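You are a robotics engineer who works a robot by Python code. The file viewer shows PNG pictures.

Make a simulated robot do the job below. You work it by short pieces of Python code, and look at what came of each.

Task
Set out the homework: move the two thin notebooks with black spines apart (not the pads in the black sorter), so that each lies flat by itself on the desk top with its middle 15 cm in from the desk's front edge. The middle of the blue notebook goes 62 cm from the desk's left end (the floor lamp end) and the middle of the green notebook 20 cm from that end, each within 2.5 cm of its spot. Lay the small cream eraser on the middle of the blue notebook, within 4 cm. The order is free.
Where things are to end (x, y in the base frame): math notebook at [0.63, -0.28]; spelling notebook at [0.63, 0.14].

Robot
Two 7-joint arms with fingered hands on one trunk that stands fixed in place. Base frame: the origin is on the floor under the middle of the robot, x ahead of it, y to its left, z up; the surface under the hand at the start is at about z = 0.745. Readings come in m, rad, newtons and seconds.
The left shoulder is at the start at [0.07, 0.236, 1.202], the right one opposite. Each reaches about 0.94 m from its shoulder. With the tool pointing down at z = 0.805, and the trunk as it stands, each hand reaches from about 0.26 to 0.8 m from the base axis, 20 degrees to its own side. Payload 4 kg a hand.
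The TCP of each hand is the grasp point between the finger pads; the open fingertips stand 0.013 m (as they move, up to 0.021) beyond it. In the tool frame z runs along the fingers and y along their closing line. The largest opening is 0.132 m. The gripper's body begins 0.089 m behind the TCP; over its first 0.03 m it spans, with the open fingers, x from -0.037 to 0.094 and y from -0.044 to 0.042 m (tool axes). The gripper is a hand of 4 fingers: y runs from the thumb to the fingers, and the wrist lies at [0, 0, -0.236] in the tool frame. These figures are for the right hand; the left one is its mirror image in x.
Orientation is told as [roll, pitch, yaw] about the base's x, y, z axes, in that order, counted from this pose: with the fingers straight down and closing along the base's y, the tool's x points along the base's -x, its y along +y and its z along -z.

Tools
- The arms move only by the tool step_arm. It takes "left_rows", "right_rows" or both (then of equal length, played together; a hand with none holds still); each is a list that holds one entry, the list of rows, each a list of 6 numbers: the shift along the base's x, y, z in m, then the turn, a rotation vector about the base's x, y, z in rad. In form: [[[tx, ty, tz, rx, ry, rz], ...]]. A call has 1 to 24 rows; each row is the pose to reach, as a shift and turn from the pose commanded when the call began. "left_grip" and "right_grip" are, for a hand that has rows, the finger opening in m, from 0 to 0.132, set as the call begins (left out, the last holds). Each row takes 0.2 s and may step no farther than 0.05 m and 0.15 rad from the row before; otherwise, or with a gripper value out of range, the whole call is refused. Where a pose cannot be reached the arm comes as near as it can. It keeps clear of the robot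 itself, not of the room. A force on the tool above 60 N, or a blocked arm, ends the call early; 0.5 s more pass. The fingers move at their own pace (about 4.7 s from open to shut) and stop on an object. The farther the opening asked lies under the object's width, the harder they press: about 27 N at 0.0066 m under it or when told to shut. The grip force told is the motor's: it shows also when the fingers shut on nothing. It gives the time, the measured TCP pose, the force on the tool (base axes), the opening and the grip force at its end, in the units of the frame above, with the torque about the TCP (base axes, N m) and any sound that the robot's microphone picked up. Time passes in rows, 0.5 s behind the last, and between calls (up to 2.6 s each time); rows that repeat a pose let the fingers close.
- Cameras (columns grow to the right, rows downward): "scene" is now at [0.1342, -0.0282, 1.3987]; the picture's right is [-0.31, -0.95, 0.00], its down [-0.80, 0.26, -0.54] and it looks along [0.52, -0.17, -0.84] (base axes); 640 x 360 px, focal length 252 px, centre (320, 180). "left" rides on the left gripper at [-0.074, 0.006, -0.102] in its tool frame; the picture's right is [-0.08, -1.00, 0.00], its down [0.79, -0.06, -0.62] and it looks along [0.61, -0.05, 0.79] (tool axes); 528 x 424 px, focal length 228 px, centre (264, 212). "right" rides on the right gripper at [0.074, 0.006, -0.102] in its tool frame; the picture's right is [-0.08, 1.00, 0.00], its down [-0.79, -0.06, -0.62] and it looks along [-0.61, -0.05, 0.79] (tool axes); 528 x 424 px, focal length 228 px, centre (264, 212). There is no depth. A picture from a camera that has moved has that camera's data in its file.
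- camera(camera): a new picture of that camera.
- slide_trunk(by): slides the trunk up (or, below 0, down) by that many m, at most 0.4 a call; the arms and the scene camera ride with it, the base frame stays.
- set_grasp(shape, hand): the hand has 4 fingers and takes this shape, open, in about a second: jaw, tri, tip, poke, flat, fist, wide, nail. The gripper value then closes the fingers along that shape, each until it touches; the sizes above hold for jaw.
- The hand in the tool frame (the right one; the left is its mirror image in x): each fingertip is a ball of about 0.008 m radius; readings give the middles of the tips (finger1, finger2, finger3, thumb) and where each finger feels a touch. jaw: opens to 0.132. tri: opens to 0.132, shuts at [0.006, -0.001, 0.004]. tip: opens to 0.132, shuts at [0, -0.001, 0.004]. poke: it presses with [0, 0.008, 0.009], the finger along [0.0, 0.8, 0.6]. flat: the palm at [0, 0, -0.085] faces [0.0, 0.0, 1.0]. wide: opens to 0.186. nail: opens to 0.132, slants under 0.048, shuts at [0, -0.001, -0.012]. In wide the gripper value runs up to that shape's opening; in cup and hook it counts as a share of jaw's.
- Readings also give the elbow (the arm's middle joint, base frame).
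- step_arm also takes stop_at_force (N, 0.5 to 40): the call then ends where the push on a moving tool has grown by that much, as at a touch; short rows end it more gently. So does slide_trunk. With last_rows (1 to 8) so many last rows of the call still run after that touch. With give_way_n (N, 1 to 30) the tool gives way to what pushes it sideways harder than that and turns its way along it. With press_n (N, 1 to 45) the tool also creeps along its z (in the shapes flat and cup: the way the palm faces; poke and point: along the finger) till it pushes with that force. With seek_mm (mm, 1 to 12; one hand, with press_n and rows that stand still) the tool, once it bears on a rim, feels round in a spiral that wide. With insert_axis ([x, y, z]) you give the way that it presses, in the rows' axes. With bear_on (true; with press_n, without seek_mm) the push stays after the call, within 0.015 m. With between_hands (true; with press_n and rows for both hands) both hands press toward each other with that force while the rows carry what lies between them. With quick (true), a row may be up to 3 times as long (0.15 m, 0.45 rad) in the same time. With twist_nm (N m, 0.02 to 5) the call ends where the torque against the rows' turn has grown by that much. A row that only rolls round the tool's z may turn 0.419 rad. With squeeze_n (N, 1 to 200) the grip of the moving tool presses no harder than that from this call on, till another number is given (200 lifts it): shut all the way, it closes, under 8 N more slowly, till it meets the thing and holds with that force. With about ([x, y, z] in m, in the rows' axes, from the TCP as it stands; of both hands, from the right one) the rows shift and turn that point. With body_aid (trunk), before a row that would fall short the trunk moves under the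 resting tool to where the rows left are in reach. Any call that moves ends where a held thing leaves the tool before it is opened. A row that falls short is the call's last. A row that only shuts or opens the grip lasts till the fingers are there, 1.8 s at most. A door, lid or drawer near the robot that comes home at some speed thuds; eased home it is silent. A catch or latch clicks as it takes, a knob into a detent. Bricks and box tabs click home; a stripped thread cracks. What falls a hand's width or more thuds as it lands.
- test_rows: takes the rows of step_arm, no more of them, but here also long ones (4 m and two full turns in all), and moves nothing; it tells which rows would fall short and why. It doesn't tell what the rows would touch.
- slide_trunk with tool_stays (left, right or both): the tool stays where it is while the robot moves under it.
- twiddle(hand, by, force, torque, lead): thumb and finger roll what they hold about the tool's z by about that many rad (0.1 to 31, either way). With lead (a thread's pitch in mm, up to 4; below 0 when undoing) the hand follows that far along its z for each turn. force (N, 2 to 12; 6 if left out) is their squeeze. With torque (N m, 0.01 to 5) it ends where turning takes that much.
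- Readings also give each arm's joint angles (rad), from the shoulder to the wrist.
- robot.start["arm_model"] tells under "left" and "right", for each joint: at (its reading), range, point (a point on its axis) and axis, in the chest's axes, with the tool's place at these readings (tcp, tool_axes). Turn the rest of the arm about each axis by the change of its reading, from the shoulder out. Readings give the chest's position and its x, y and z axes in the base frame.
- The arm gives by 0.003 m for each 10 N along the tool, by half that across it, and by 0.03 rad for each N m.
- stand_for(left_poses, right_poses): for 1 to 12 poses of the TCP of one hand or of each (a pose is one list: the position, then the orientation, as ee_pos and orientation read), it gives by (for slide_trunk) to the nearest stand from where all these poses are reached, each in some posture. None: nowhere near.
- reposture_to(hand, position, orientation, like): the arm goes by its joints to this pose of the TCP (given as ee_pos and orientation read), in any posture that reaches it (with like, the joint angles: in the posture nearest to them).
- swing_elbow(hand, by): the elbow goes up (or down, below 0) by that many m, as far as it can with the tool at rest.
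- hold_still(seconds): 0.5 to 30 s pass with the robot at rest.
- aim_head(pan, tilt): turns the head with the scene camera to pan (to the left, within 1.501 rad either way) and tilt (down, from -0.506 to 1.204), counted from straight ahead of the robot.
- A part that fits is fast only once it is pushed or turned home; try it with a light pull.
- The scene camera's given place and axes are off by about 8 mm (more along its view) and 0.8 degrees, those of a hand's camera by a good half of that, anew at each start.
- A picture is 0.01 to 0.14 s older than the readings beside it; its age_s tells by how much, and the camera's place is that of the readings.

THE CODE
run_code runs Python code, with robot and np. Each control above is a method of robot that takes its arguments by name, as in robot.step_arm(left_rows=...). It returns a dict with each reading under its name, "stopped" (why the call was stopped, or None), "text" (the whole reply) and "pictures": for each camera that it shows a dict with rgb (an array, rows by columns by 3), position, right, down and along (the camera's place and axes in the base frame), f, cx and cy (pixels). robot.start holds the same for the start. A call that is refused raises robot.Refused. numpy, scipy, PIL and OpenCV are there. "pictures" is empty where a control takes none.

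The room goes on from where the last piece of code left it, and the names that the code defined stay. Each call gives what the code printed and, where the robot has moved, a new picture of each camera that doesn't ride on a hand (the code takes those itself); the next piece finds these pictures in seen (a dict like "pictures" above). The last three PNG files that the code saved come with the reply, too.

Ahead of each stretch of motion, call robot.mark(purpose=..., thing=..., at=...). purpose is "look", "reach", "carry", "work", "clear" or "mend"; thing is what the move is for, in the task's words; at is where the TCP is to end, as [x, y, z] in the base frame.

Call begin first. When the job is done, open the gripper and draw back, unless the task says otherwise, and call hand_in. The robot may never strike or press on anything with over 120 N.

Request:
begin()

```text
The code runs in /workdir/runs/start0.
clock: 0.0
left_ee_pos: [0.5626, 0.0534, 0.9899]
left_orientation: [0.0, 0.0, 0.0]
left_contact_force: [-0.8, -1.0, -0.1]
left_ft_torque: [0.02, -0.01, -0.02]
left_opening: 0.1318
left_grip_force: 0.1
left_shape: jaw
left_fingertips: [[-0.0229, 0.0736, 0.005], [0.0005, 0.0735, 0.0045], [0.0232, 0.0745, 0.0055], [-0.0004, -0.0758, 0.0043]]
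left_joint angles: [2.073, 0.225, -2.025, 1.562, -1.239, 0.487, -1.834]
left_elbow: [0.3774, 0.2829, 1.3557]
right_ee_pos: [0.5242, -0.345, 1.0378]
right_orientation: [0.001, 0.0, 0.0]
right_contact_force: [0.5, -0.1, -0.3]
right_ft_torque: [0.0, -0.01, -0.04]
right_opening: 0.1318
right_grip_force: 0.0
right_shape: jaw
right_fingertips: [[0.0232, 0.0741, 0.0049], [-0.0007, 0.0743, 0.0054], [-0.0233, 0.0735, 0.0056], [0.0007, -0.0751, 0.0048]]
right_joint angles: [-0.564, 2.464, 0.494, 1.831, -1.077, 0.613, 0.897]
right_elbow: [0.2429, -0.443, 1.4252]
trunk travel left (down, up): [-0.681, 0.259]
chest position: [0.0107, -0.0052, 1.2097]
chest axes: [[1.0, -0.0001, -0.008], [0.0002, 1.0, 0.0018], [0.008, -0.0018, 1.0]]
head pan, tilt: [-0.319, 0.986]
at 0 s; pictures: scene
```

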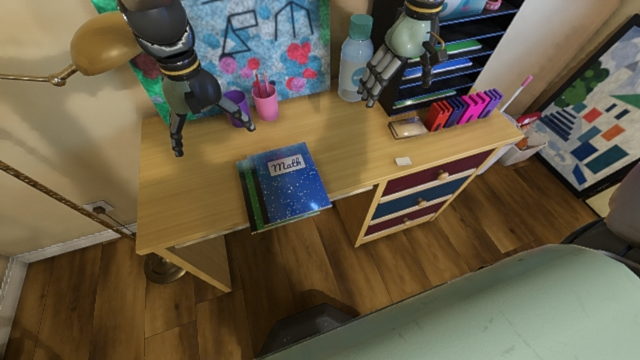

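```python
from PIL import Image
import cv2
print(robot.start.keys())
print(robot.start['arm_model'])
pics={}
for c in ['scene','left','right']:
    r=robot.camera(camera=c)
    p=r['pictures'][c]; pics[c]=p
    print(c,{k:v for k,v in p.items() if k!='rgb'})
Image.fromarray(pics['scene']['rgb']).resize((1920,1080),Image.LANCZOS).save('scene.png')
Image.fromarray(pics['left']['rgb']).resize((1056,848),Image.LANCZOS).save('left.png')
Image.fromarray(pics['right']['rgb']).resize((1056,848),Image.LANCZOS).save('right.png')
```

```text
dict_keys(['stopped', 'text', 'clock', 'left_ee_pos', 'left_orientation', 'left_contact_force', 'left_ft_torque', 'left_opening', 'left_grip_force', 'left_shape', 'left_fingertips', 'left_joint angles', 'left_elbow', 'right_ee_pos', 'right_orientation', 'right_contact_force', 'right_ft_torque', 'right_opening', 'right_grip_force', 'right_shape', 'right_fingertips', 'right_joint angles', 'right_elbow', 'trunk travel left (down, up)', 'chest position', 'chest axes', 'head pan, tilt', 'pictures', 'arm_model'])
{'left': {'at': [2.07415, 0.2255, -2.02511, 1.56224, -1.23901, 0.48642, -1.83382], 'range': [[-1.15192, 2.96706], [-0.40143, 2.56563], [-2.56563, 2.56563], [0.03491, 2.51327], [-1.46608, 1.46608], [-2.00713, 2.00713], [-3.00197, 3.00197]], 'point': [[0.0604, 0.1645, -0.008], [0.0604, 0.2377, -0.0081], [0.149, 0.2611, 0.0415], [0.3679, 0.2882, 0.1486], [0.5057, 0.0505, 0.0855], [0.5422, 0.0597, 0.0166], [0.543, 0.0595, -0.0384]], 'axis': [[0.0, -1.0, 0.0018], [-0.4894, 0.0016, 0.8721], [-0.85, -0.2245, -0.4766], [0.3542, 0.4261, -0.8324], [-0.8466, -0.2319, -0.479], [-0.2601, 0.9656, -0.0077], [-0.0147, 0.0041, 0.9999]], 'slides': [False, False, False, False, False, False, False], 'tcp': [0.5457, 0.0588, -0.2197], 'tool_axes': [[-0.9999, -0.0002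, -0.0147], [-0.0002, 1.0, -0.0041], [0.0147, -0.0041, -0.9999]]}, 'right': {'at': [-0.56409, 2.46388, 0.49428, 1.83172, -1.07739, 0.61209, 0.89675], 'range': [[-1.15192, 2.96706], [-0.40143, 2.56563], [-2.56563, 2.56563], [0.03491, 2.51327], [-1.46608, 1.46608], [-2.00713, 2.00713], [-3.00197, 3.00197]], 'point': [[0.0604, -0.1601, -0.0074], [0.0604, -0.2333, -0.0073], [0.1033, -0.2985, 0.0618], [0.2316, -0.4391, 0.2163], [0.4666, -0.3099, 0.1292], [0.5029, -0.3382, 0.0656], [0.5037, -0.3383, 0.0106]], 'axis': [[0.0, -1.0, 0.0018], [-0.8493, 0.001, 0.5279], [0.4112, -0.6258, 0.6628], [-0.1116, 0.6871, 0.718], [0.6307, -0.5094, 0.5855], [0.6235, 0.7818, 0.0085], [0.0158, -0.0018, -0.9999]], 'slides': [False, False, False, False, False, False, False], 'tcp': [0.5066, -0.3386, -0.1707], 'tool_axes': [[-0.9999, -0.0008, -0.0158], [-0.0007, 1.0, -0.0018], [0.0158, -0.0018, -0.9999]]}}
scene {'position': array([ 0.1342, -0.0282,  1.3987]), 'right': array([-3.134e-01, -9.496e-01,  8.000e-04]), 'down': array([-0.7964,  0.2624, -0.5449]), 'along': array([ 0.5172, -0.1714, -0.8385]), 'f': 251.7, 'cx': 320.0, 'cy': 180.0, 'age_s': 0.043}
left {'position': array([0.6366, 0.0579, 1.0913]), 'right': array([ 7.71e-02, -9.97e-01, -4.00e-04]), 'down': array([-0.7844, -0.061 ,  0.6172]), 'along': array([-0.6154, -0.0473, -0.7868]), 'f': 228.0, 'cx': 264.0, 'cy': 212.0, 'age_s': 0.045}
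right {'position': array([ 0.4492, -0.3379,  1.1392]), 'right': array([0.0781, 0.9969, 0.0026]), 'down': array([ 0.7842, -0.063 ,  0.6173]), 'along': array([ 0.6156, -0.0461, -0.7867]), 'f': 228.0, 'cx': 264.0, 'cy': 212.0, 'age_s': 0.027}
at 0 s; pictures: scene.png, left.png, right.png
```

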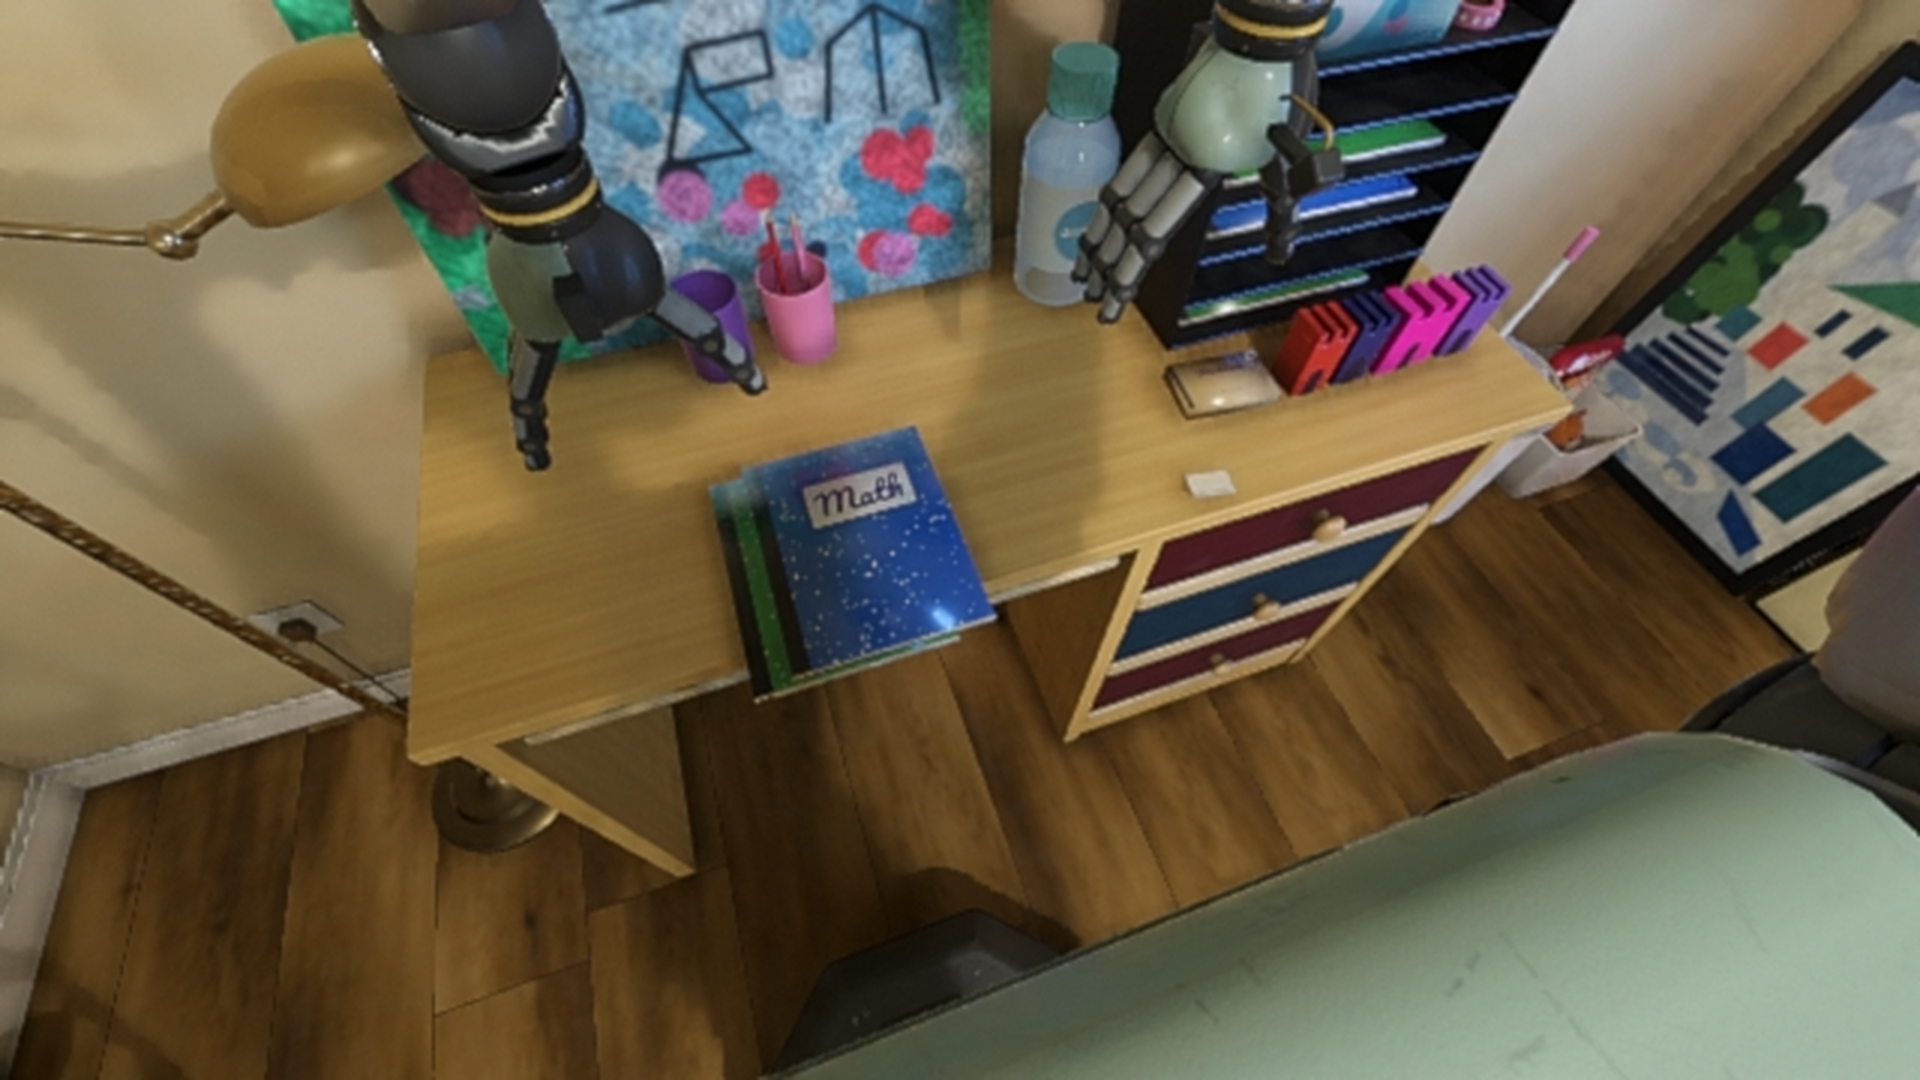

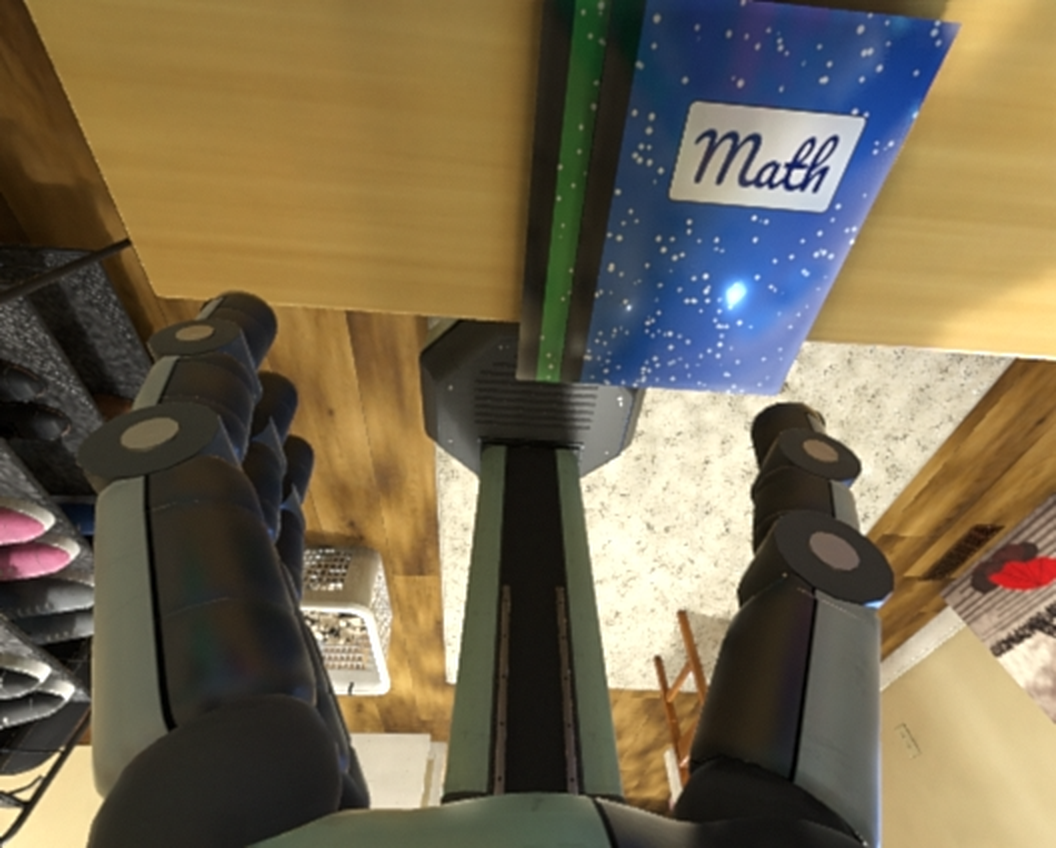

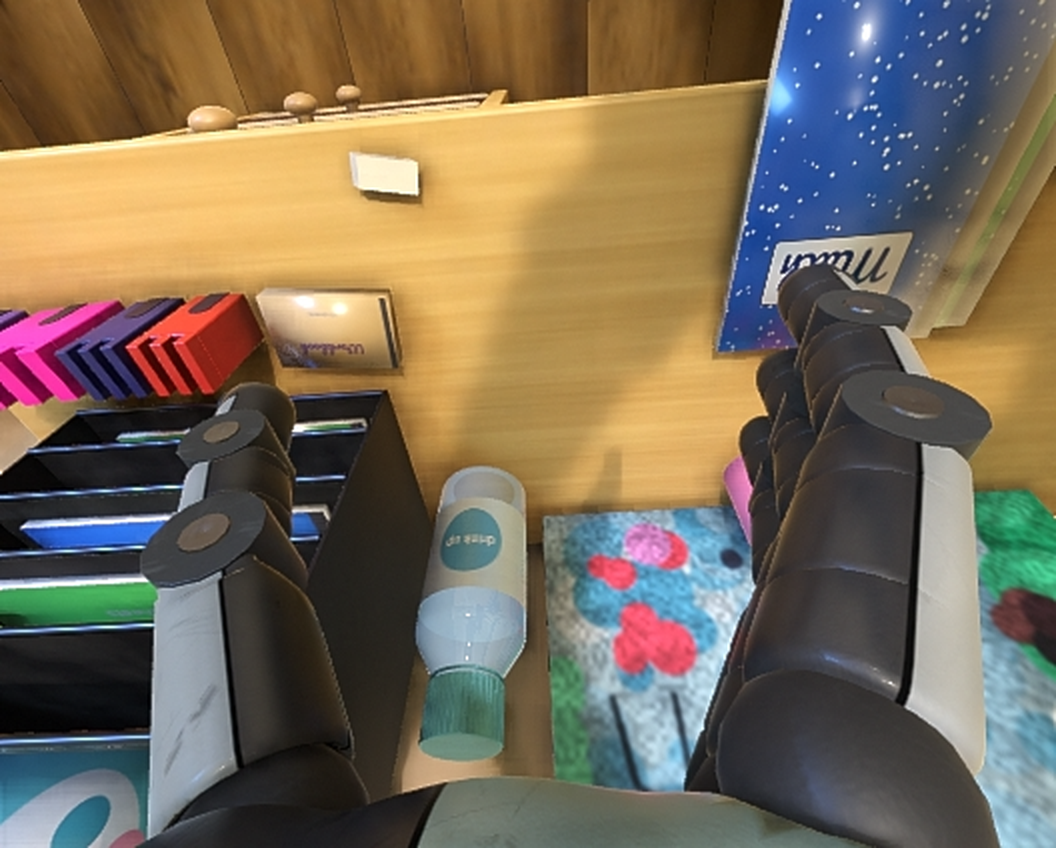

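```python
def ray(p,u,v):
    d=p['along']+p['right']*(u-p['cx'])/p['f']+p['down']*(v-p['cy'])/p['f']
    return np.array(p['position']),d
def onz(p,u,v,z):
    o,d=ray(p,u,v); return o+d*(z-o[2])/d[2]
def proj(p,P):
    q=np.asarray(P,float)-p['position']
    a=q@p['along']
    return np.stack([p['cx']+p['f']*(q@p['right'])/a,p['cy']+p['f']*(q@p['down'])/a],-1)
def tri(obs):
    A=np.zeros((3,3));b=np.zeros(3)
    for p,u,v in obs:
        o,d=ray(p,u,v); d=d/np.linalg.norm(d); M=np.eye(3)-np.outer(d,d); A+=M;b+=M@o
    P=np.linalg.solve(A,b)
    return P,[np.round(proj(p,P)-[u,v],1) for p,u,v in obs]
def topdown(p,z,x0,x1,y0,y1,res,name,grid=0.05):
    xs=np.arange(x1,x0,-res); ys=np.arange(y1,y0,-res)
    X,Y=np.meshgrid(xs,ys,indexing='ij')
    P=np.stack([X,Y,np.full_like(X,z)],-1)
    uv=proj(p,P).astype(np.float32)-0.5
    im=cv2.remap(np.ascontiguousarray(p['rgb']),uv[...,0],uv[...,1],cv2.INTER_CUBIC)
    im[((P-p['position'])@p['along'])<0]=0
    ov=im.copy()
    for gx in np.arange(np.ceil(x0/grid)*grid,x1,grid):
        r=int(round((x1-gx)/res)); cv2.line(ov,(0,r),(im.shape[1],r),(255,255,255),1); cv2.putText(im,'%.2f'%gx,(2,r-2),0,0.45,(255,0,0),1);cv2.putText(ov,'%.2f'%gx,(2,r-2),0,0.45,(255,0,0),1)
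    for gy in np.arange(np.ceil(y0/grid)*grid,y1,grid):
        c=int(round((y1-gy)/res)); cv2.line(ov,(c,0),(c,im.shape[0]),(255,255,255),1); cv2.putText(im,'%.2f'%gy,(c+2,14),0,0.45,(255,0,0),1);cv2.putText(ov,'%.2f'%gy,(c+2,14),0,0.45,(255,0,0),1)
    im=cv2.addWeighted(im,0.7,ov,0.3,0)
    Image.fromarray(im).save(name)
topdown(pics['scene'],0.745,0.35,0.98,-0.85,0.42,0.0008,'td_s.png')
topdown(pics['left'],0.745,0.35,0.75,-0.35,0.42,0.0006,'td_l.png')
topdown(pics['right'],0.745,0.35,0.98,-0.7,0.2,0.0007,'td_r.png')
```

```text
at 0 s; pictures: td_s.png, td_l.png, td_r.png
```

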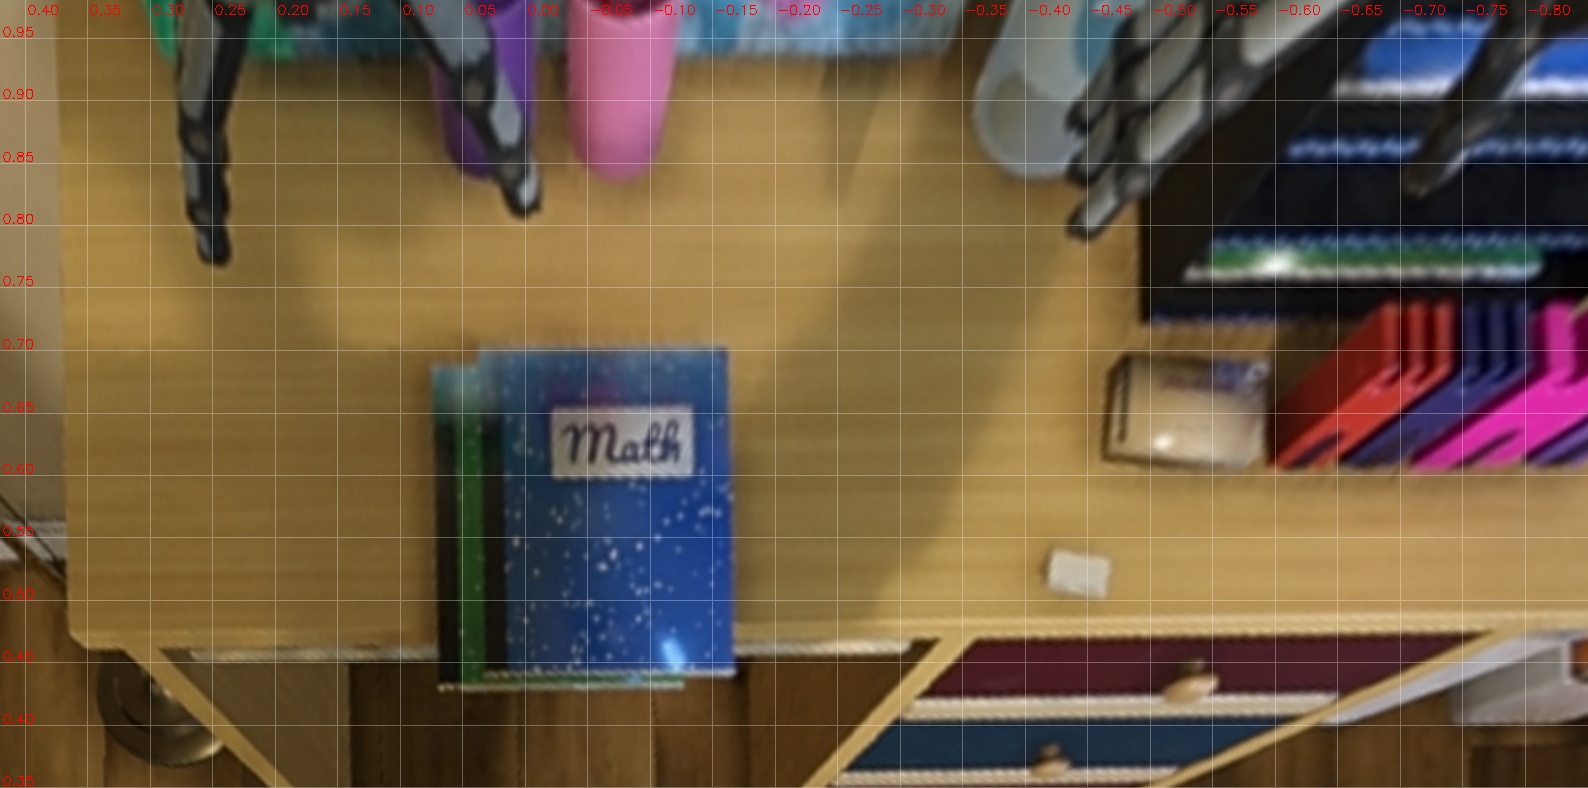

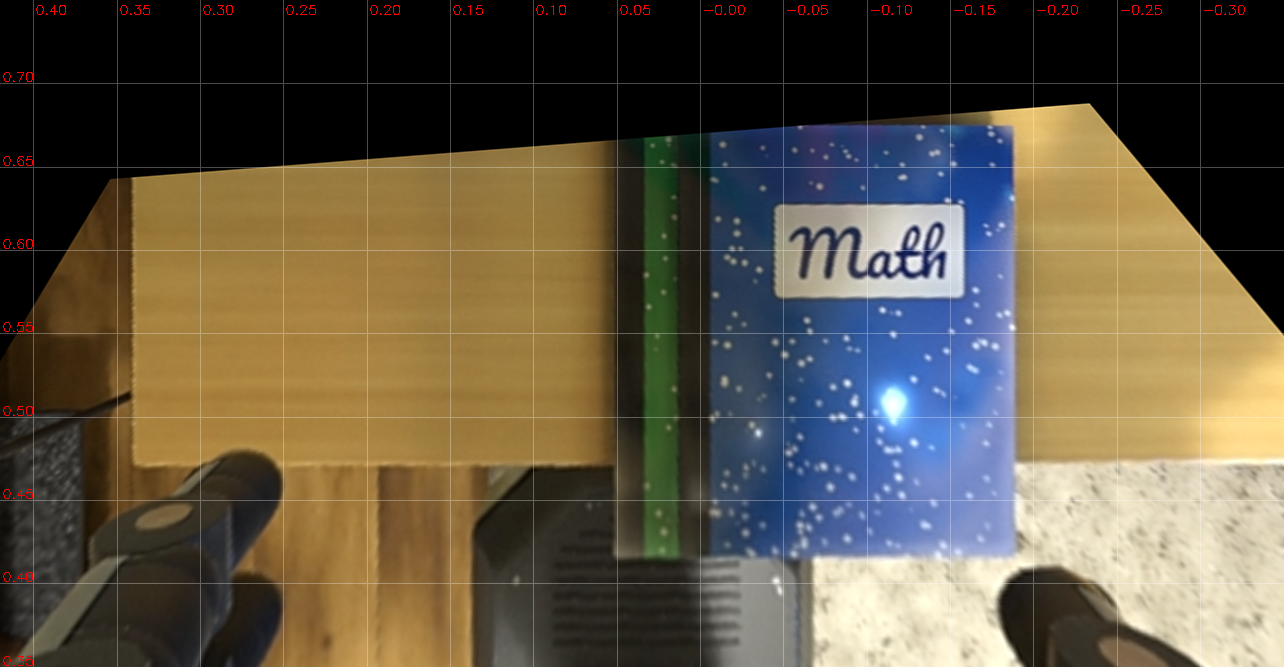

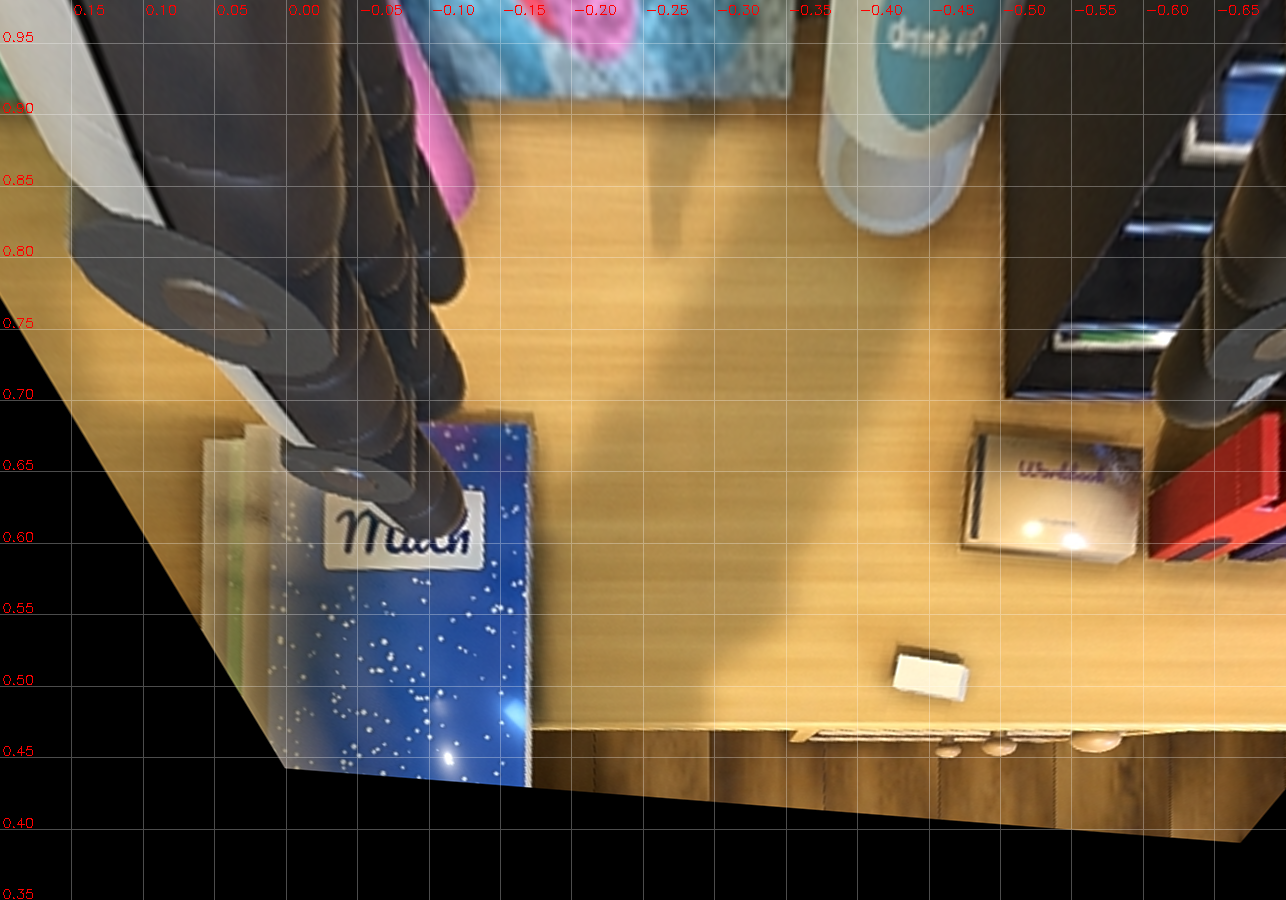

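```python
def crop(p,u0,v0,u1,v1,s,name=None,step=10):
    im=np.array(Image.fromarray(p['rgb'][v0:v1,u0:u1]).resize(((u1-u0)*s,(v1-v0)*s),Image.BICUBIC))
    for u in range((u0//step+1)*step,u1,step):
        cv2.line(im,((u-u0)*s,0),((u-u0)*s,8),(255,0,0),1); cv2.putText(im,str(u),((u-u0)*s-12,20),0,0.4,(255,0,0),1)
    for v in range((v0//step+1)*step,v1,step):
        cv2.line(im,(0,(v-v0)*s),(8,(v-v0)*s),(255,0,0),1); cv2.putText(im,str(v),(10,(v-v0)*s+4),0,0.4,(255,0,0),1)
    for u in range((u0//step+1)*step,u1,step):
        for v in range((v0//step+1)*step,v1,step):
            cv2.circle(im,((u-u0)*s,(v-v0)*s),1,(255,0,0),-1)
    if name: Image.fromarray(im).save(name)
    return im
crop(pics['scene'],225,130,345,245,9,'a.png')
crop(pics['right'],160,60,230,115,14,'b.png')
crop(pics['right'],340,0,528,190,6,'c.png')
```

```text
at 0 s; pictures: a.png, b.png, c.png
```

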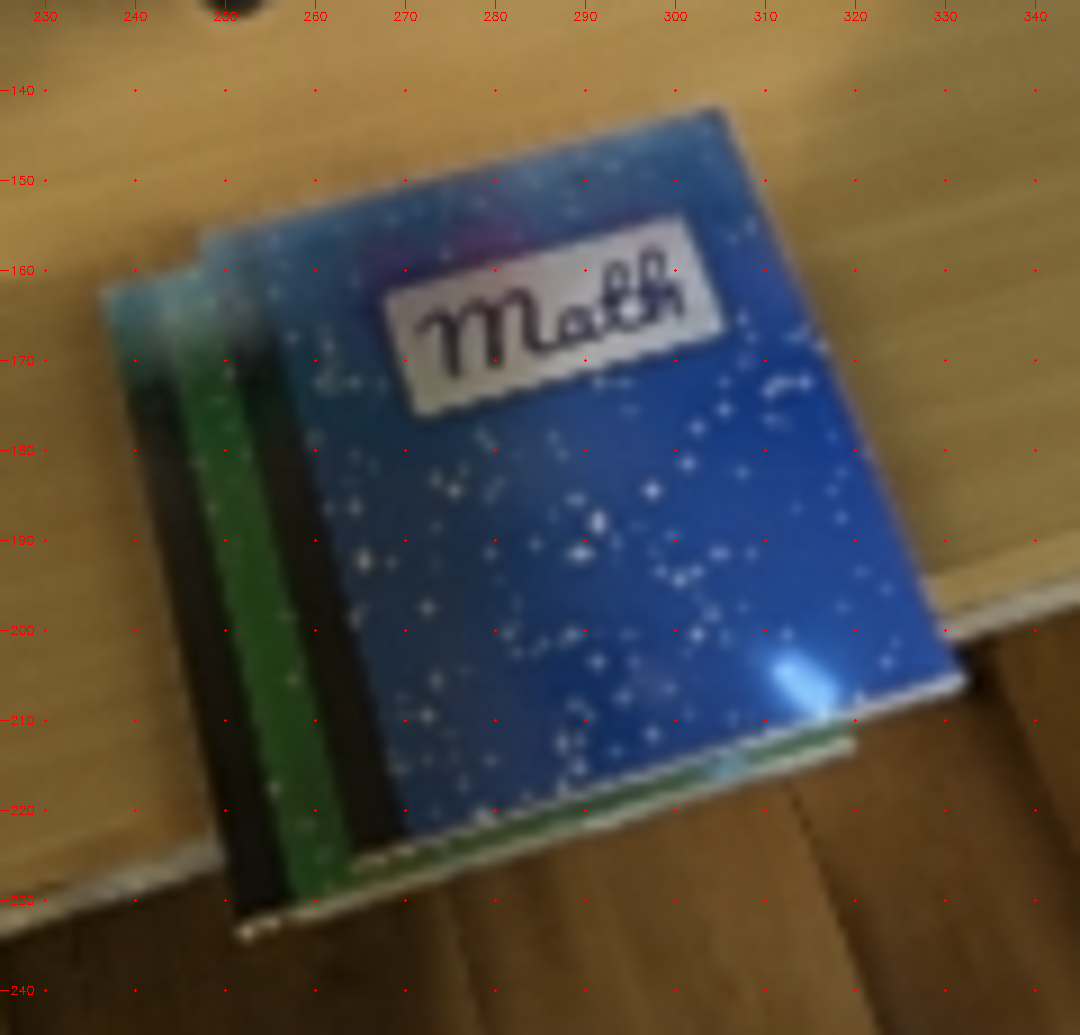

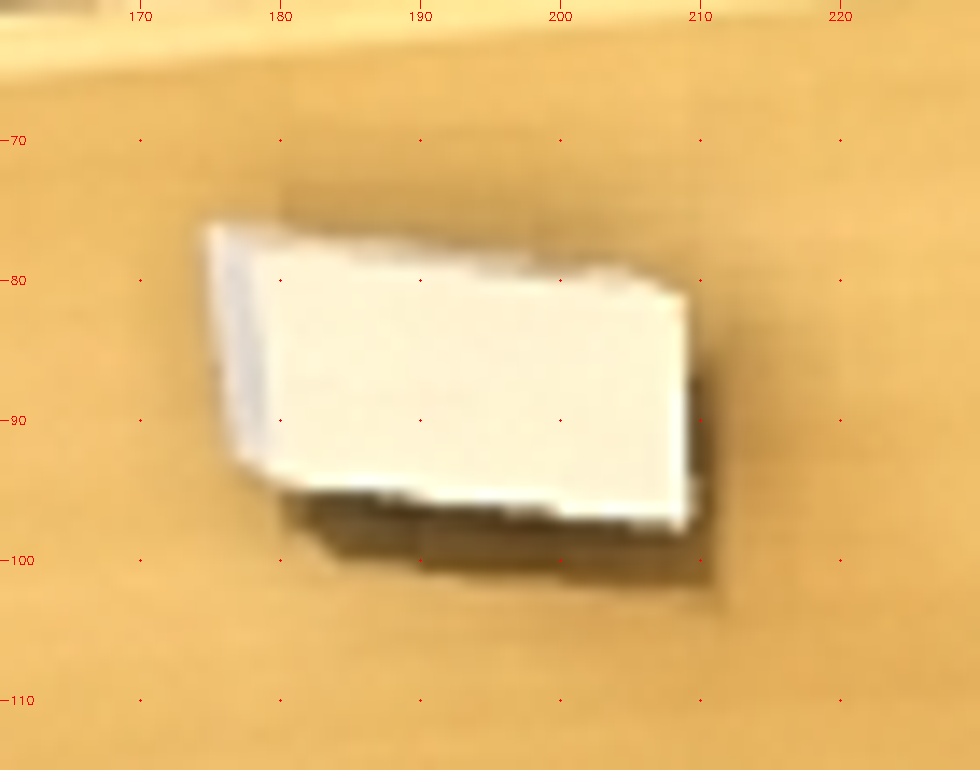

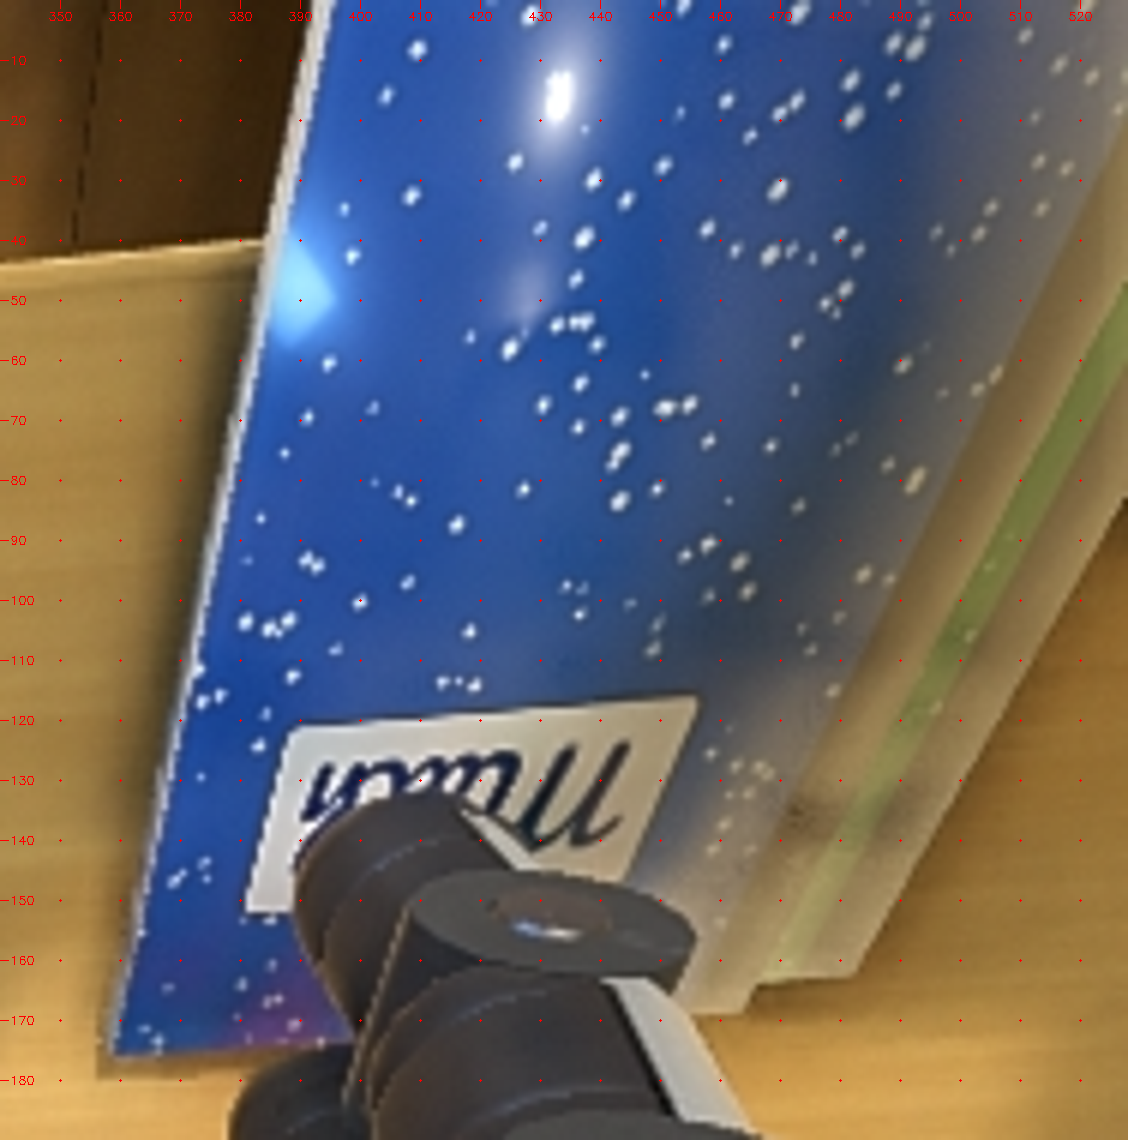

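```python
S,L,R=pics['scene'],pics['left'],pics['right']
np.set_printoptions(precision=4,suppress=True)
print('blue far right',tri([(L,480.5,11.5),(R,359.3,175.8)]))
print('label near right',tri([(L,413,106.3),(R,388.7,121.4)]))
print('label near left',tri([(L,334,100),(R,456.8,115.8)]))
print('label far right',tri([(L,433.5,58),(R,380.5,152.2)]))
for z in (0.757,0.761):
    print('z',z)
    print(' L blue',[onz(L,u,v,z) for u,v in [(480.5,11.5),(390.5,197),(279.5,191)]])
    print(' R blue',[onz(R,u,v,z) for u,v in [(359.3,175.8),(463.5,169)]])
    print(' S blue',[onz(S,u,v,z) for u,v in [(305,141.7),(332,204.5),(263.7,225),(247,155.7)]])
    zg=(z+0.745)/2
    print(' L green',[onz(L,u,v,zg) for u,v in [(258,189.5)]])
    print(' R green',[onz(R,u,v,zg) for u,v in [(482.3,162.6)]])
    print(' S green',[onz(S,u,v,zg) for u,v in [(236,162),(251,233),(319.7,212)]])
print('eraser R',[onz(R,u,v,0.756) for u,v in [(174.5,75.7),(205,79),(209,97.5),(176.5,93)]])
print('eraser S',onz(S,403.5,160.8,0.756))
from scipy.spatial.transform import Rotation as Rot
def smooth(n):
    t=np.arange(1,n+1)/n
    return t*t*(3-2*t)
def rows_to(dp,rv,n):
    return [[list(np.r_[np.array(dp)*s,np.array(rv)*s]) for s in smooth(n)]]
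lp=np.array(robot.start['left_ee_pos']); rp=np.array(robot.start['right_ee_pos'])
t=robot.test_rows(left_rows=rows_to(np.array([0.575,0.034,0.775])-lp,[0,0,np.pi/2],18),right_rows=rows_to(np.array([0.57,-0.10,0.78])-rp,[0,0,np.pi/2],18))
print(t['text'])
```

```text
blue far right (array([ 0.6731, -0.1752,  0.7615]), [array([-0.1,  0.1]), array([-0.,  0.])])
label near right (array([ 0.5753, -0.1469,  0.7637]), [array([ 0.1, -0.1]), array([ 0.1, -0.1])])
label near left (array([ 0.575 , -0.0402,  0.7619]), [array([ 0.4, -0.6]), array([ 0.5, -0.5])])
label far right (array([ 0.6287, -0.1467,  0.7616]), [array([-0.2,  0.2]), array([-0. ,  0.1])])
z 0.757
 L blue [array([ 0.6737, -0.1785,  0.757 ]), array([ 0.4261, -0.183 ,  0.757 ]), array([0.4235, 0.0145, 0.757 ])]
 R blue [array([ 0.6757, -0.1733,  0.757 ]), array([0.6766, 0.0177, 0.757 ])]
 S blue [array([ 0.6922, -0.1596,  0.757 ]), array([ 0.4399, -0.1658,  0.757 ]), array([0.4392, 0.0321, 0.757 ]), array([0.6933, 0.036 , 0.757 ])]
 L green [array([0.4198, 0.0519, 0.751 ])]
 R green [array([0.6693, 0.052 , 0.751 ])]
 S green [array([0.6839, 0.0744, 0.751 ]), array([0.43  , 0.0697, 0.751 ]), array([ 0.4312, -0.1259,  0.751 ])]
z 0.761
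 L blue [array([ 0.6733, -0.1756,  0.761 ]), array([ 0.4287, -0.1801,  0.761 ]), array([0.426, 0.015, 0.761])]
 R blue [array([ 0.6734, -0.175 ,  0.761 ]), array([0.6742, 0.0139, 0.761 ])]
 S blue [array([ 0.6887, -0.1588,  0.761 ]), array([ 0.438 , -0.1649,  0.761 ]), array([0.4373, 0.0317, 0.761 ]), array([0.6899, 0.0356, 0.761 ])]
 L green [array([0.4211, 0.0519, 0.753 ])]
 R green [array([0.6682, 0.05  , 0.753 ])]
 S green [array([0.6822, 0.0741, 0.753 ]), array([0.4291, 0.0694, 0.753 ]), array([ 0.4303, -0.1256,  0.753 ])]
eraser R [array([ 0.4877, -0.4703,  0.756 ]), array([ 0.4953, -0.4272,  0.756 ]), array([ 0.5201, -0.4269,  0.756 ]), array([ 0.5101, -0.4746,  0.756 ])]
eraser S [ 0.5166 -0.4368  0.756 ]
right hand would fall short: row 10, 11, 12, 13, 14, 15, 16, 17, 18 (row 10: joint 1, 2 at its end (1 is at the shoulder); short by 0.015 m and 0.052 rad; another posture of the arm reaches the last pose; with body_aid the robot looks for a place from which the rows are in reach)
left fingertips at the last pose, as now bent (base frame): [[0.499, 0.058, 0.769], [0.499, 0.035, 0.769], [0.499, 0.012, 0.769], [0.649, 0.035, 0.77]]
right fingertips at the last pose, as now bent (base frame): [[0.494, -0.121, 0.775], [0.494, -0.098, 0.775], [0.494, -0.075, 0.775], [0.643, -0.098, 0.776]]
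at 0 s; pictures: scene
```

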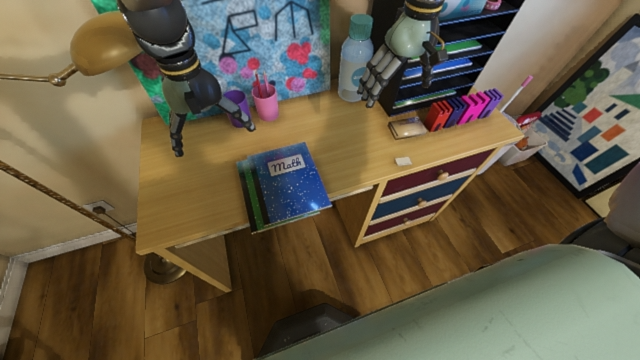

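```python
from scipy.optimize import least_squares
AM=robot.start['arm_model']
Cp=np.array(robot.start['chest position']); CA=np.array(robot.start['chest axes']).T
def fk(h,q,Cp=Cp):
    m=AM[h]; Rr=np.eye(3); t=np.zeros(3); pts=[]
    for i in range(7):
        a=np.array(m['axis'][i]); a/=np.linalg.norm(a); p=np.array(m['point'][i])
        pts.append(Rr@p+t)
        Ri=Rot.from_rotvec(a*(q[i]-m['at'][i])).as_matrix()
        t=Rr@(p-Ri@p)+t; Rr=Rr@Ri
    tcp=Rr@np.array(m['tcp'])+t; T=Rr@np.array(m['tool_axes']).T
    return Cp+CA@tcp, CA@T, [Cp+CA@p for p in pts]
R0=np.diag([-1.,1,-1])
def Rori(o): return Rot.from_euler('xyz',o).as_matrix()@R0
def ik(h,pos,ori,q0,w=0.01,Cp=Cp):
    rg=np.array(AM[h]['range']); Rt=Rori(ori)
    def f(q):
        p,T,_=fk(h,q,Cp); return np.r_[(p-pos)*10,Rot.from_matrix(T@Rt.T).as_rotvec()*3,w*(q-q0)]
    s=least_squares(f,np.clip(q0,rg[:,0]+1e-3,rg[:,1]-1e-3),bounds=(rg[:,0],rg[:,1]))
    return s.x,np.linalg.norm(s.fun[:6])
for h in ('left','right'):
    print(h,fk(h,robot.start[h+'_joint angles'])[0],robot.start[h+'_ee_pos'])
rng=np.random.default_rng(0)
rg=np.array(AM['right']['range'])
for yaw in (np.pi/2,0,-np.pi/2):
    print('yaw',yaw)
    out=[]
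    for k in range(30):
        q,e=ik('right',np.array([0.575,-0.10,0.78]),[0,0,yaw],rng.uniform(rg[:,0],rg[:,1]),0.003)
        if e<0.01: out.append((min(np.min(q-rg[:,0]),np.min(rg[:,1]-q)),q))
    for m,q in sorted(out,key=lambda a:-a[0])[:14]: print(round(m,2),q.round(2),fk('right',q)[2][3].round(3))
```

```text
left [0.5543 0.0537 0.9852] [0.5626, 0.0534, 0.9899]
right [ 0.516  -0.3435  1.0345] [0.5242, -0.345, 1.0378]
yaw 1.5707963267948966
0.06 [ 1.41  0.32 -1.65  1.3  -1.41 -0.12 -0.6 ] [ 0.405 -0.319  1.144]
0.06 [ 1.41  0.32 -1.65  1.3  -1.41 -0.12 -0.6 ] [ 0.405 -0.319  1.144]
0.03 [ 0.43 -0.17 -0.15  1.52 -0.22 -1.98 -2.74] [ 0.243 -0.177  0.904]
0.0 [ 1.35  0.32 -1.55  1.28 -1.47 -0.19 -0.63] [ 0.402 -0.319  1.128]
0.0 [ 1.35  0.32 -1.55  1.28 -1.47 -0.19 -0.63] [ 0.402 -0.319  1.128]
0.0 [ 1.35  0.32 -1.55  1.28 -1.47 -0.19 -0.63] [ 0.402 -0.319  1.128]
0.0 [ 0.46 -0.07 -0.33  1.52  0.2  -1.98 -3.  ] [ 0.25  -0.203  0.904]
0.0 [ 0.46 -0.07 -0.33  1.52  0.2  -1.98 -3.  ] [ 0.25  -0.203  0.904]
0.0 [ 1.9   0.06 -2.57  1.48 -0.62  0.4  -0.12] [ 0.409 -0.243  1.288]
0.0 [ 1.35  0.32 -1.55  1.28 -1.47 -0.19 -0.63] [ 0.402 -0.319  1.128]
0.0 [ 1.35  0.32 -1.55  1.28 -1.47 -0.19 -0.63] [ 0.402 -0.319  1.128]
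yaw 0
0.26 [ 1.58  0.29 -1.95  1.36 -1.2   0.08  1.09] [ 0.412 -0.31   1.193]
0.23 [ 1.79  0.18 -2.33  1.44 -0.87  0.3   1.29] [ 0.414 -0.277  1.254]
0.22 [ 1.79  0.17 -2.34  1.44 -0.86  0.3   1.3 ] [ 0.414 -0.275  1.256]
0.13 [ 1.47  0.32 -1.75  1.32 -1.34 -0.04  1.01] [ 0.408 -0.317  1.161]
0.06 [ 1.4   0.32 -1.64  1.3  -1.41 -0.12  0.97] [ 0.405 -0.319  1.143]
0.03 [ 0.44 -0.14 -0.2   1.52 -0.1  -1.98 -1.24] [ 0.244 -0.185  0.903]
0.02 [ 0.43 -0.17 -0.14  1.52 -0.23 -1.98 -1.16] [ 0.243 -0.176  0.905]
0.0 [ 1.35  0.32 -1.55  1.28 -1.47 -0.19  0.94] [ 0.402 -0.319  1.128]
0.0 [ 1.9   0.06 -2.57  1.48 -0.62  0.4   1.45] [ 0.409 -0.243  1.288]
0.0 [ 1.9   0.06 -2.57  1.48 -0.62  0.4   1.45] [ 0.409 -0.243  1.288]
0.0 [ 0.45 -0.25  0.    1.49 -0.56 -2.01 -0.95] [ 0.245 -0.153  0.911]
0.0 [ 1.35  0.32 -1.55  1.28 -1.47 -0.19  0.94] [ 0.402 -0.319  1.128]
yaw -1.5707963267948966
0.27 [ 1.66  0.25 -2.1   1.39 -1.08  0.18  2.73] [ 0.414 -0.3    1.218]
0.04 [ 1.39  0.32 -1.61  1.29 -1.43 -0.14  2.53] [ 0.404 -0.319  1.138]
0.03 [ 0.44 -0.13 -0.21  1.52 -0.07 -1.98  0.31] [ 0.244 -0.186  0.903]
0.03 [ 0.45 -0.1  -0.28  1.52  0.08 -1.98  0.22] [ 0.247 -0.196  0.903]
0.03 [ 0.45 -0.1  -0.28  1.52  0.1  -1.98  0.21] [ 0.247 -0.197  0.903]
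0.03 [ 0.44 -0.15 -0.19  1.52 -0.13 -1.98  0.35] [ 0.244 -0.182  0.904]
0.02 [ 0.43 -0.19 -0.11  1.51 -0.3  -1.99  0.46] [ 0.243 -0.171  0.906]
0.02 [ 0.44 -0.2  -0.09  1.51 -0.34 -1.99  0.48] [ 0.243 -0.168  0.906]
0.0 [ 0.44 -0.24 -0.01  1.49 -0.52 -2.    0.6 ] [ 0.244 -0.156  0.91 ]
0.0 [ 0.44 -0.24 -0.01  1.49 -0.53 -2.    0.6 ] [ 0.244 -0.155  0.911]
0.0 [ 0.51 -0.   -0.48  1.49  0.56 -2.01 -0.08] [ 0.264 -0.223  0.911]
0.0 [ 1.35  0.32 -1.55  1.28 -1.47 -0.19  2.51] [ 0.402 -0.319  1.128]
0.0 [ 1.35  0.32 -1.55  1.28 -1.47 -0.19  2.51] [ 0.402 -0.319  1.128]
0.0 [ 0.45 -0.25  0.    1.49 -0.56 -2.01  0.62] [ 0.245 -0.153  0.911]
at 0 s; pictures: none, as the robot has not moved
```

```python
qr=np.array(robot.start['right_joint angles']); ql=np.array(robot.start['left_joint angles'])
off=np.array([0.008,-0.001,0.004])
def ikm(h,pos,ori,q0,dz=0,marg=0.05):
    rg=np.array(AM[h]['range'])+[marg,-marg]; Rt=Rori(ori) if np.size(ori)==3 else ori
    C=Cp+off+[0,0,dz]
    def f(q):
        p,T,_=fk(h,q,C); return np.r_[(p-pos)*10,Rot.from_matrix(T@Rt.T).as_rotvec()*10,0.003*(q-q0)]
    s=least_squares(f,np.clip(q0,rg[:,0]+1e-3,rg[:,1]-1e-3),bounds=(rg[:,0],rg[:,1]))
    return s.x,np.linalg.norm(s.fun[:6])/10
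for dz in (0,-0.1,-0.2,-0.3):
    for tilt in (0,0.3):
        Rt=Rot.from_rotvec([tilt,0,0]).as_matrix()@Rori([0,0,np.pi/2])
        s=''
        for P in ([0.575,-0.11,0.78],[0.655,-0.31,0.77],[0.505,-0.45,0.765],[0.63,-0.28,0.775]):
            q,e=ikm('right',np.array(P),Rt,qr,dz); s+=' %.3f'%e
        print(dz,tilt,s)
# joint-space line for reposture
for zh in (0.84,0.88):
  qg,e=ikm('right',np.array([0.575,-0.11,zh]),[0,0,np.pi/2],np.array([1.66,0.25,-2.1,1.39,-1.08,0.18,-0.4]))
  print(qg,e)
  for s in np.linspace(0,1,11):
    p,T,pts=fk('right',qr+(qg-qr)*s,Cp+off); print(round(s,1),p.round(3),T[:,2].round(2),pts[3].round(3))
print(robot.stand_for(right_poses=[[0.575,-0.11,0.78,0,0,1.571],[0.655,-0.31,0.77,0,0,1.571],[0.505,-0.45,0.765,0,0,1.4]],left_poses=[[0.575,0.034,0.77,0,0,1.571],[0.66,0.218,0.77,0,0,1.571]])['text'])
```

```text
0 0  0.157 0.106 0.000 0.097
0 0.3  0.105 0.085 0.000 0.070
-0.1 0  0.114 0.058 0.000 0.048
-0.1 0.3  0.052 0.029 0.000 0.013
-0.2 0  0.093 0.035 0.000 0.025
-0.2 0.3  0.022 0.004 0.000 0.000
-0.3 0  0.105 0.057 0.000 0.050
-0.3 0.3  0.023 0.018 0.000 0.000
[ 1.7692  0.3163 -2.0635  1.5102 -1.1519  0.2133 -0.3787] 8.42372016544113e-08
0.0 [ 0.524 -0.345  1.038] [ 0.01  0.   -1.  ] [ 0.252 -0.446  1.427]
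0.1 [ 0.506 -0.453  1.049] [ 0.11  0.07 -0.99] [ 0.18  -0.505  1.407]
0.2 [ 0.474 -0.516  1.017] [ 0.18  0.17 -0.97] [ 0.125 -0.55   1.357]
0.3 [ 0.455 -0.523  0.955] [ 0.22  0.31 -0.93] [ 0.098 -0.578  1.286]
0.4 [ 0.458 -0.476  0.888] [ 0.21  0.46 -0.86] [ 0.106 -0.587  1.212]
0.5 [ 0.477 -0.39   0.837] [ 0.15  0.58 -0.8 ] [ 0.145 -0.577  1.149]
0.6 [ 0.498 -0.287  0.812] [ 0.05  0.65 -0.76] [ 0.207 -0.55   1.111]
0.7 [ 0.511 -0.19   0.805] [-0.08  0.63 -0.77] [ 0.279 -0.507  1.105]
0.8 [ 0.518 -0.123  0.807] [-0.16  0.5  -0.85] [ 0.346 -0.452  1.133]
0.9 [ 0.534 -0.096  0.814] [-0.14  0.28 -0.95] [ 0.393 -0.389  1.187]
1.0 [ 0.575 -0.11   0.84 ] [ 0. -0. -1.] [ 0.414 -0.321  1.258]
[ 1.8372  0.3305 -2.0335  1.5398 -1.2041  0.2629 -0.3717] 1.0931430228252083e-07
0.0 [ 0.524 -0.345  1.038] [ 0.01  0.   -1.  ] [ 0.252 -0.446  1.427]
0.1 [ 0.505 -0.452  1.052] [ 0.11  0.07 -0.99] [ 0.179 -0.505  1.408]
0.2 [ 0.474 -0.512  1.023] [ 0.19  0.18 -0.97] [ 0.123 -0.55   1.358]
0.3 [ 0.456 -0.518  0.966] [ 0.23  0.32 -0.92] [ 0.096 -0.578  1.288]
0.4 [ 0.461 -0.471  0.904] [ 0.22  0.47 -0.85] [ 0.105 -0.587  1.215]
0.5 [ 0.483 -0.385  0.859] [ 0.16  0.6  -0.78] [ 0.145 -0.578  1.153]
0.6 [ 0.505 -0.283  0.839] [ 0.05  0.67 -0.74] [ 0.209 -0.551  1.118]
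0.7 [ 0.517 -0.188  0.837] [-0.08  0.64 -0.76] [ 0.282 -0.509  1.117]
0.8 [ 0.524 -0.122  0.842] [-0.16  0.51 -0.84] [ 0.347 -0.455  1.149]
0.9 [ 0.538 -0.095  0.853] [-0.14  0.29 -0.95] [ 0.392 -0.393  1.207]
1.0 [ 0.575 -0.11   0.88 ] [ 0. -0. -1.] [ 0.408 -0.326  1.281]
by: -0.2
at 0 s; pictures: scene
```

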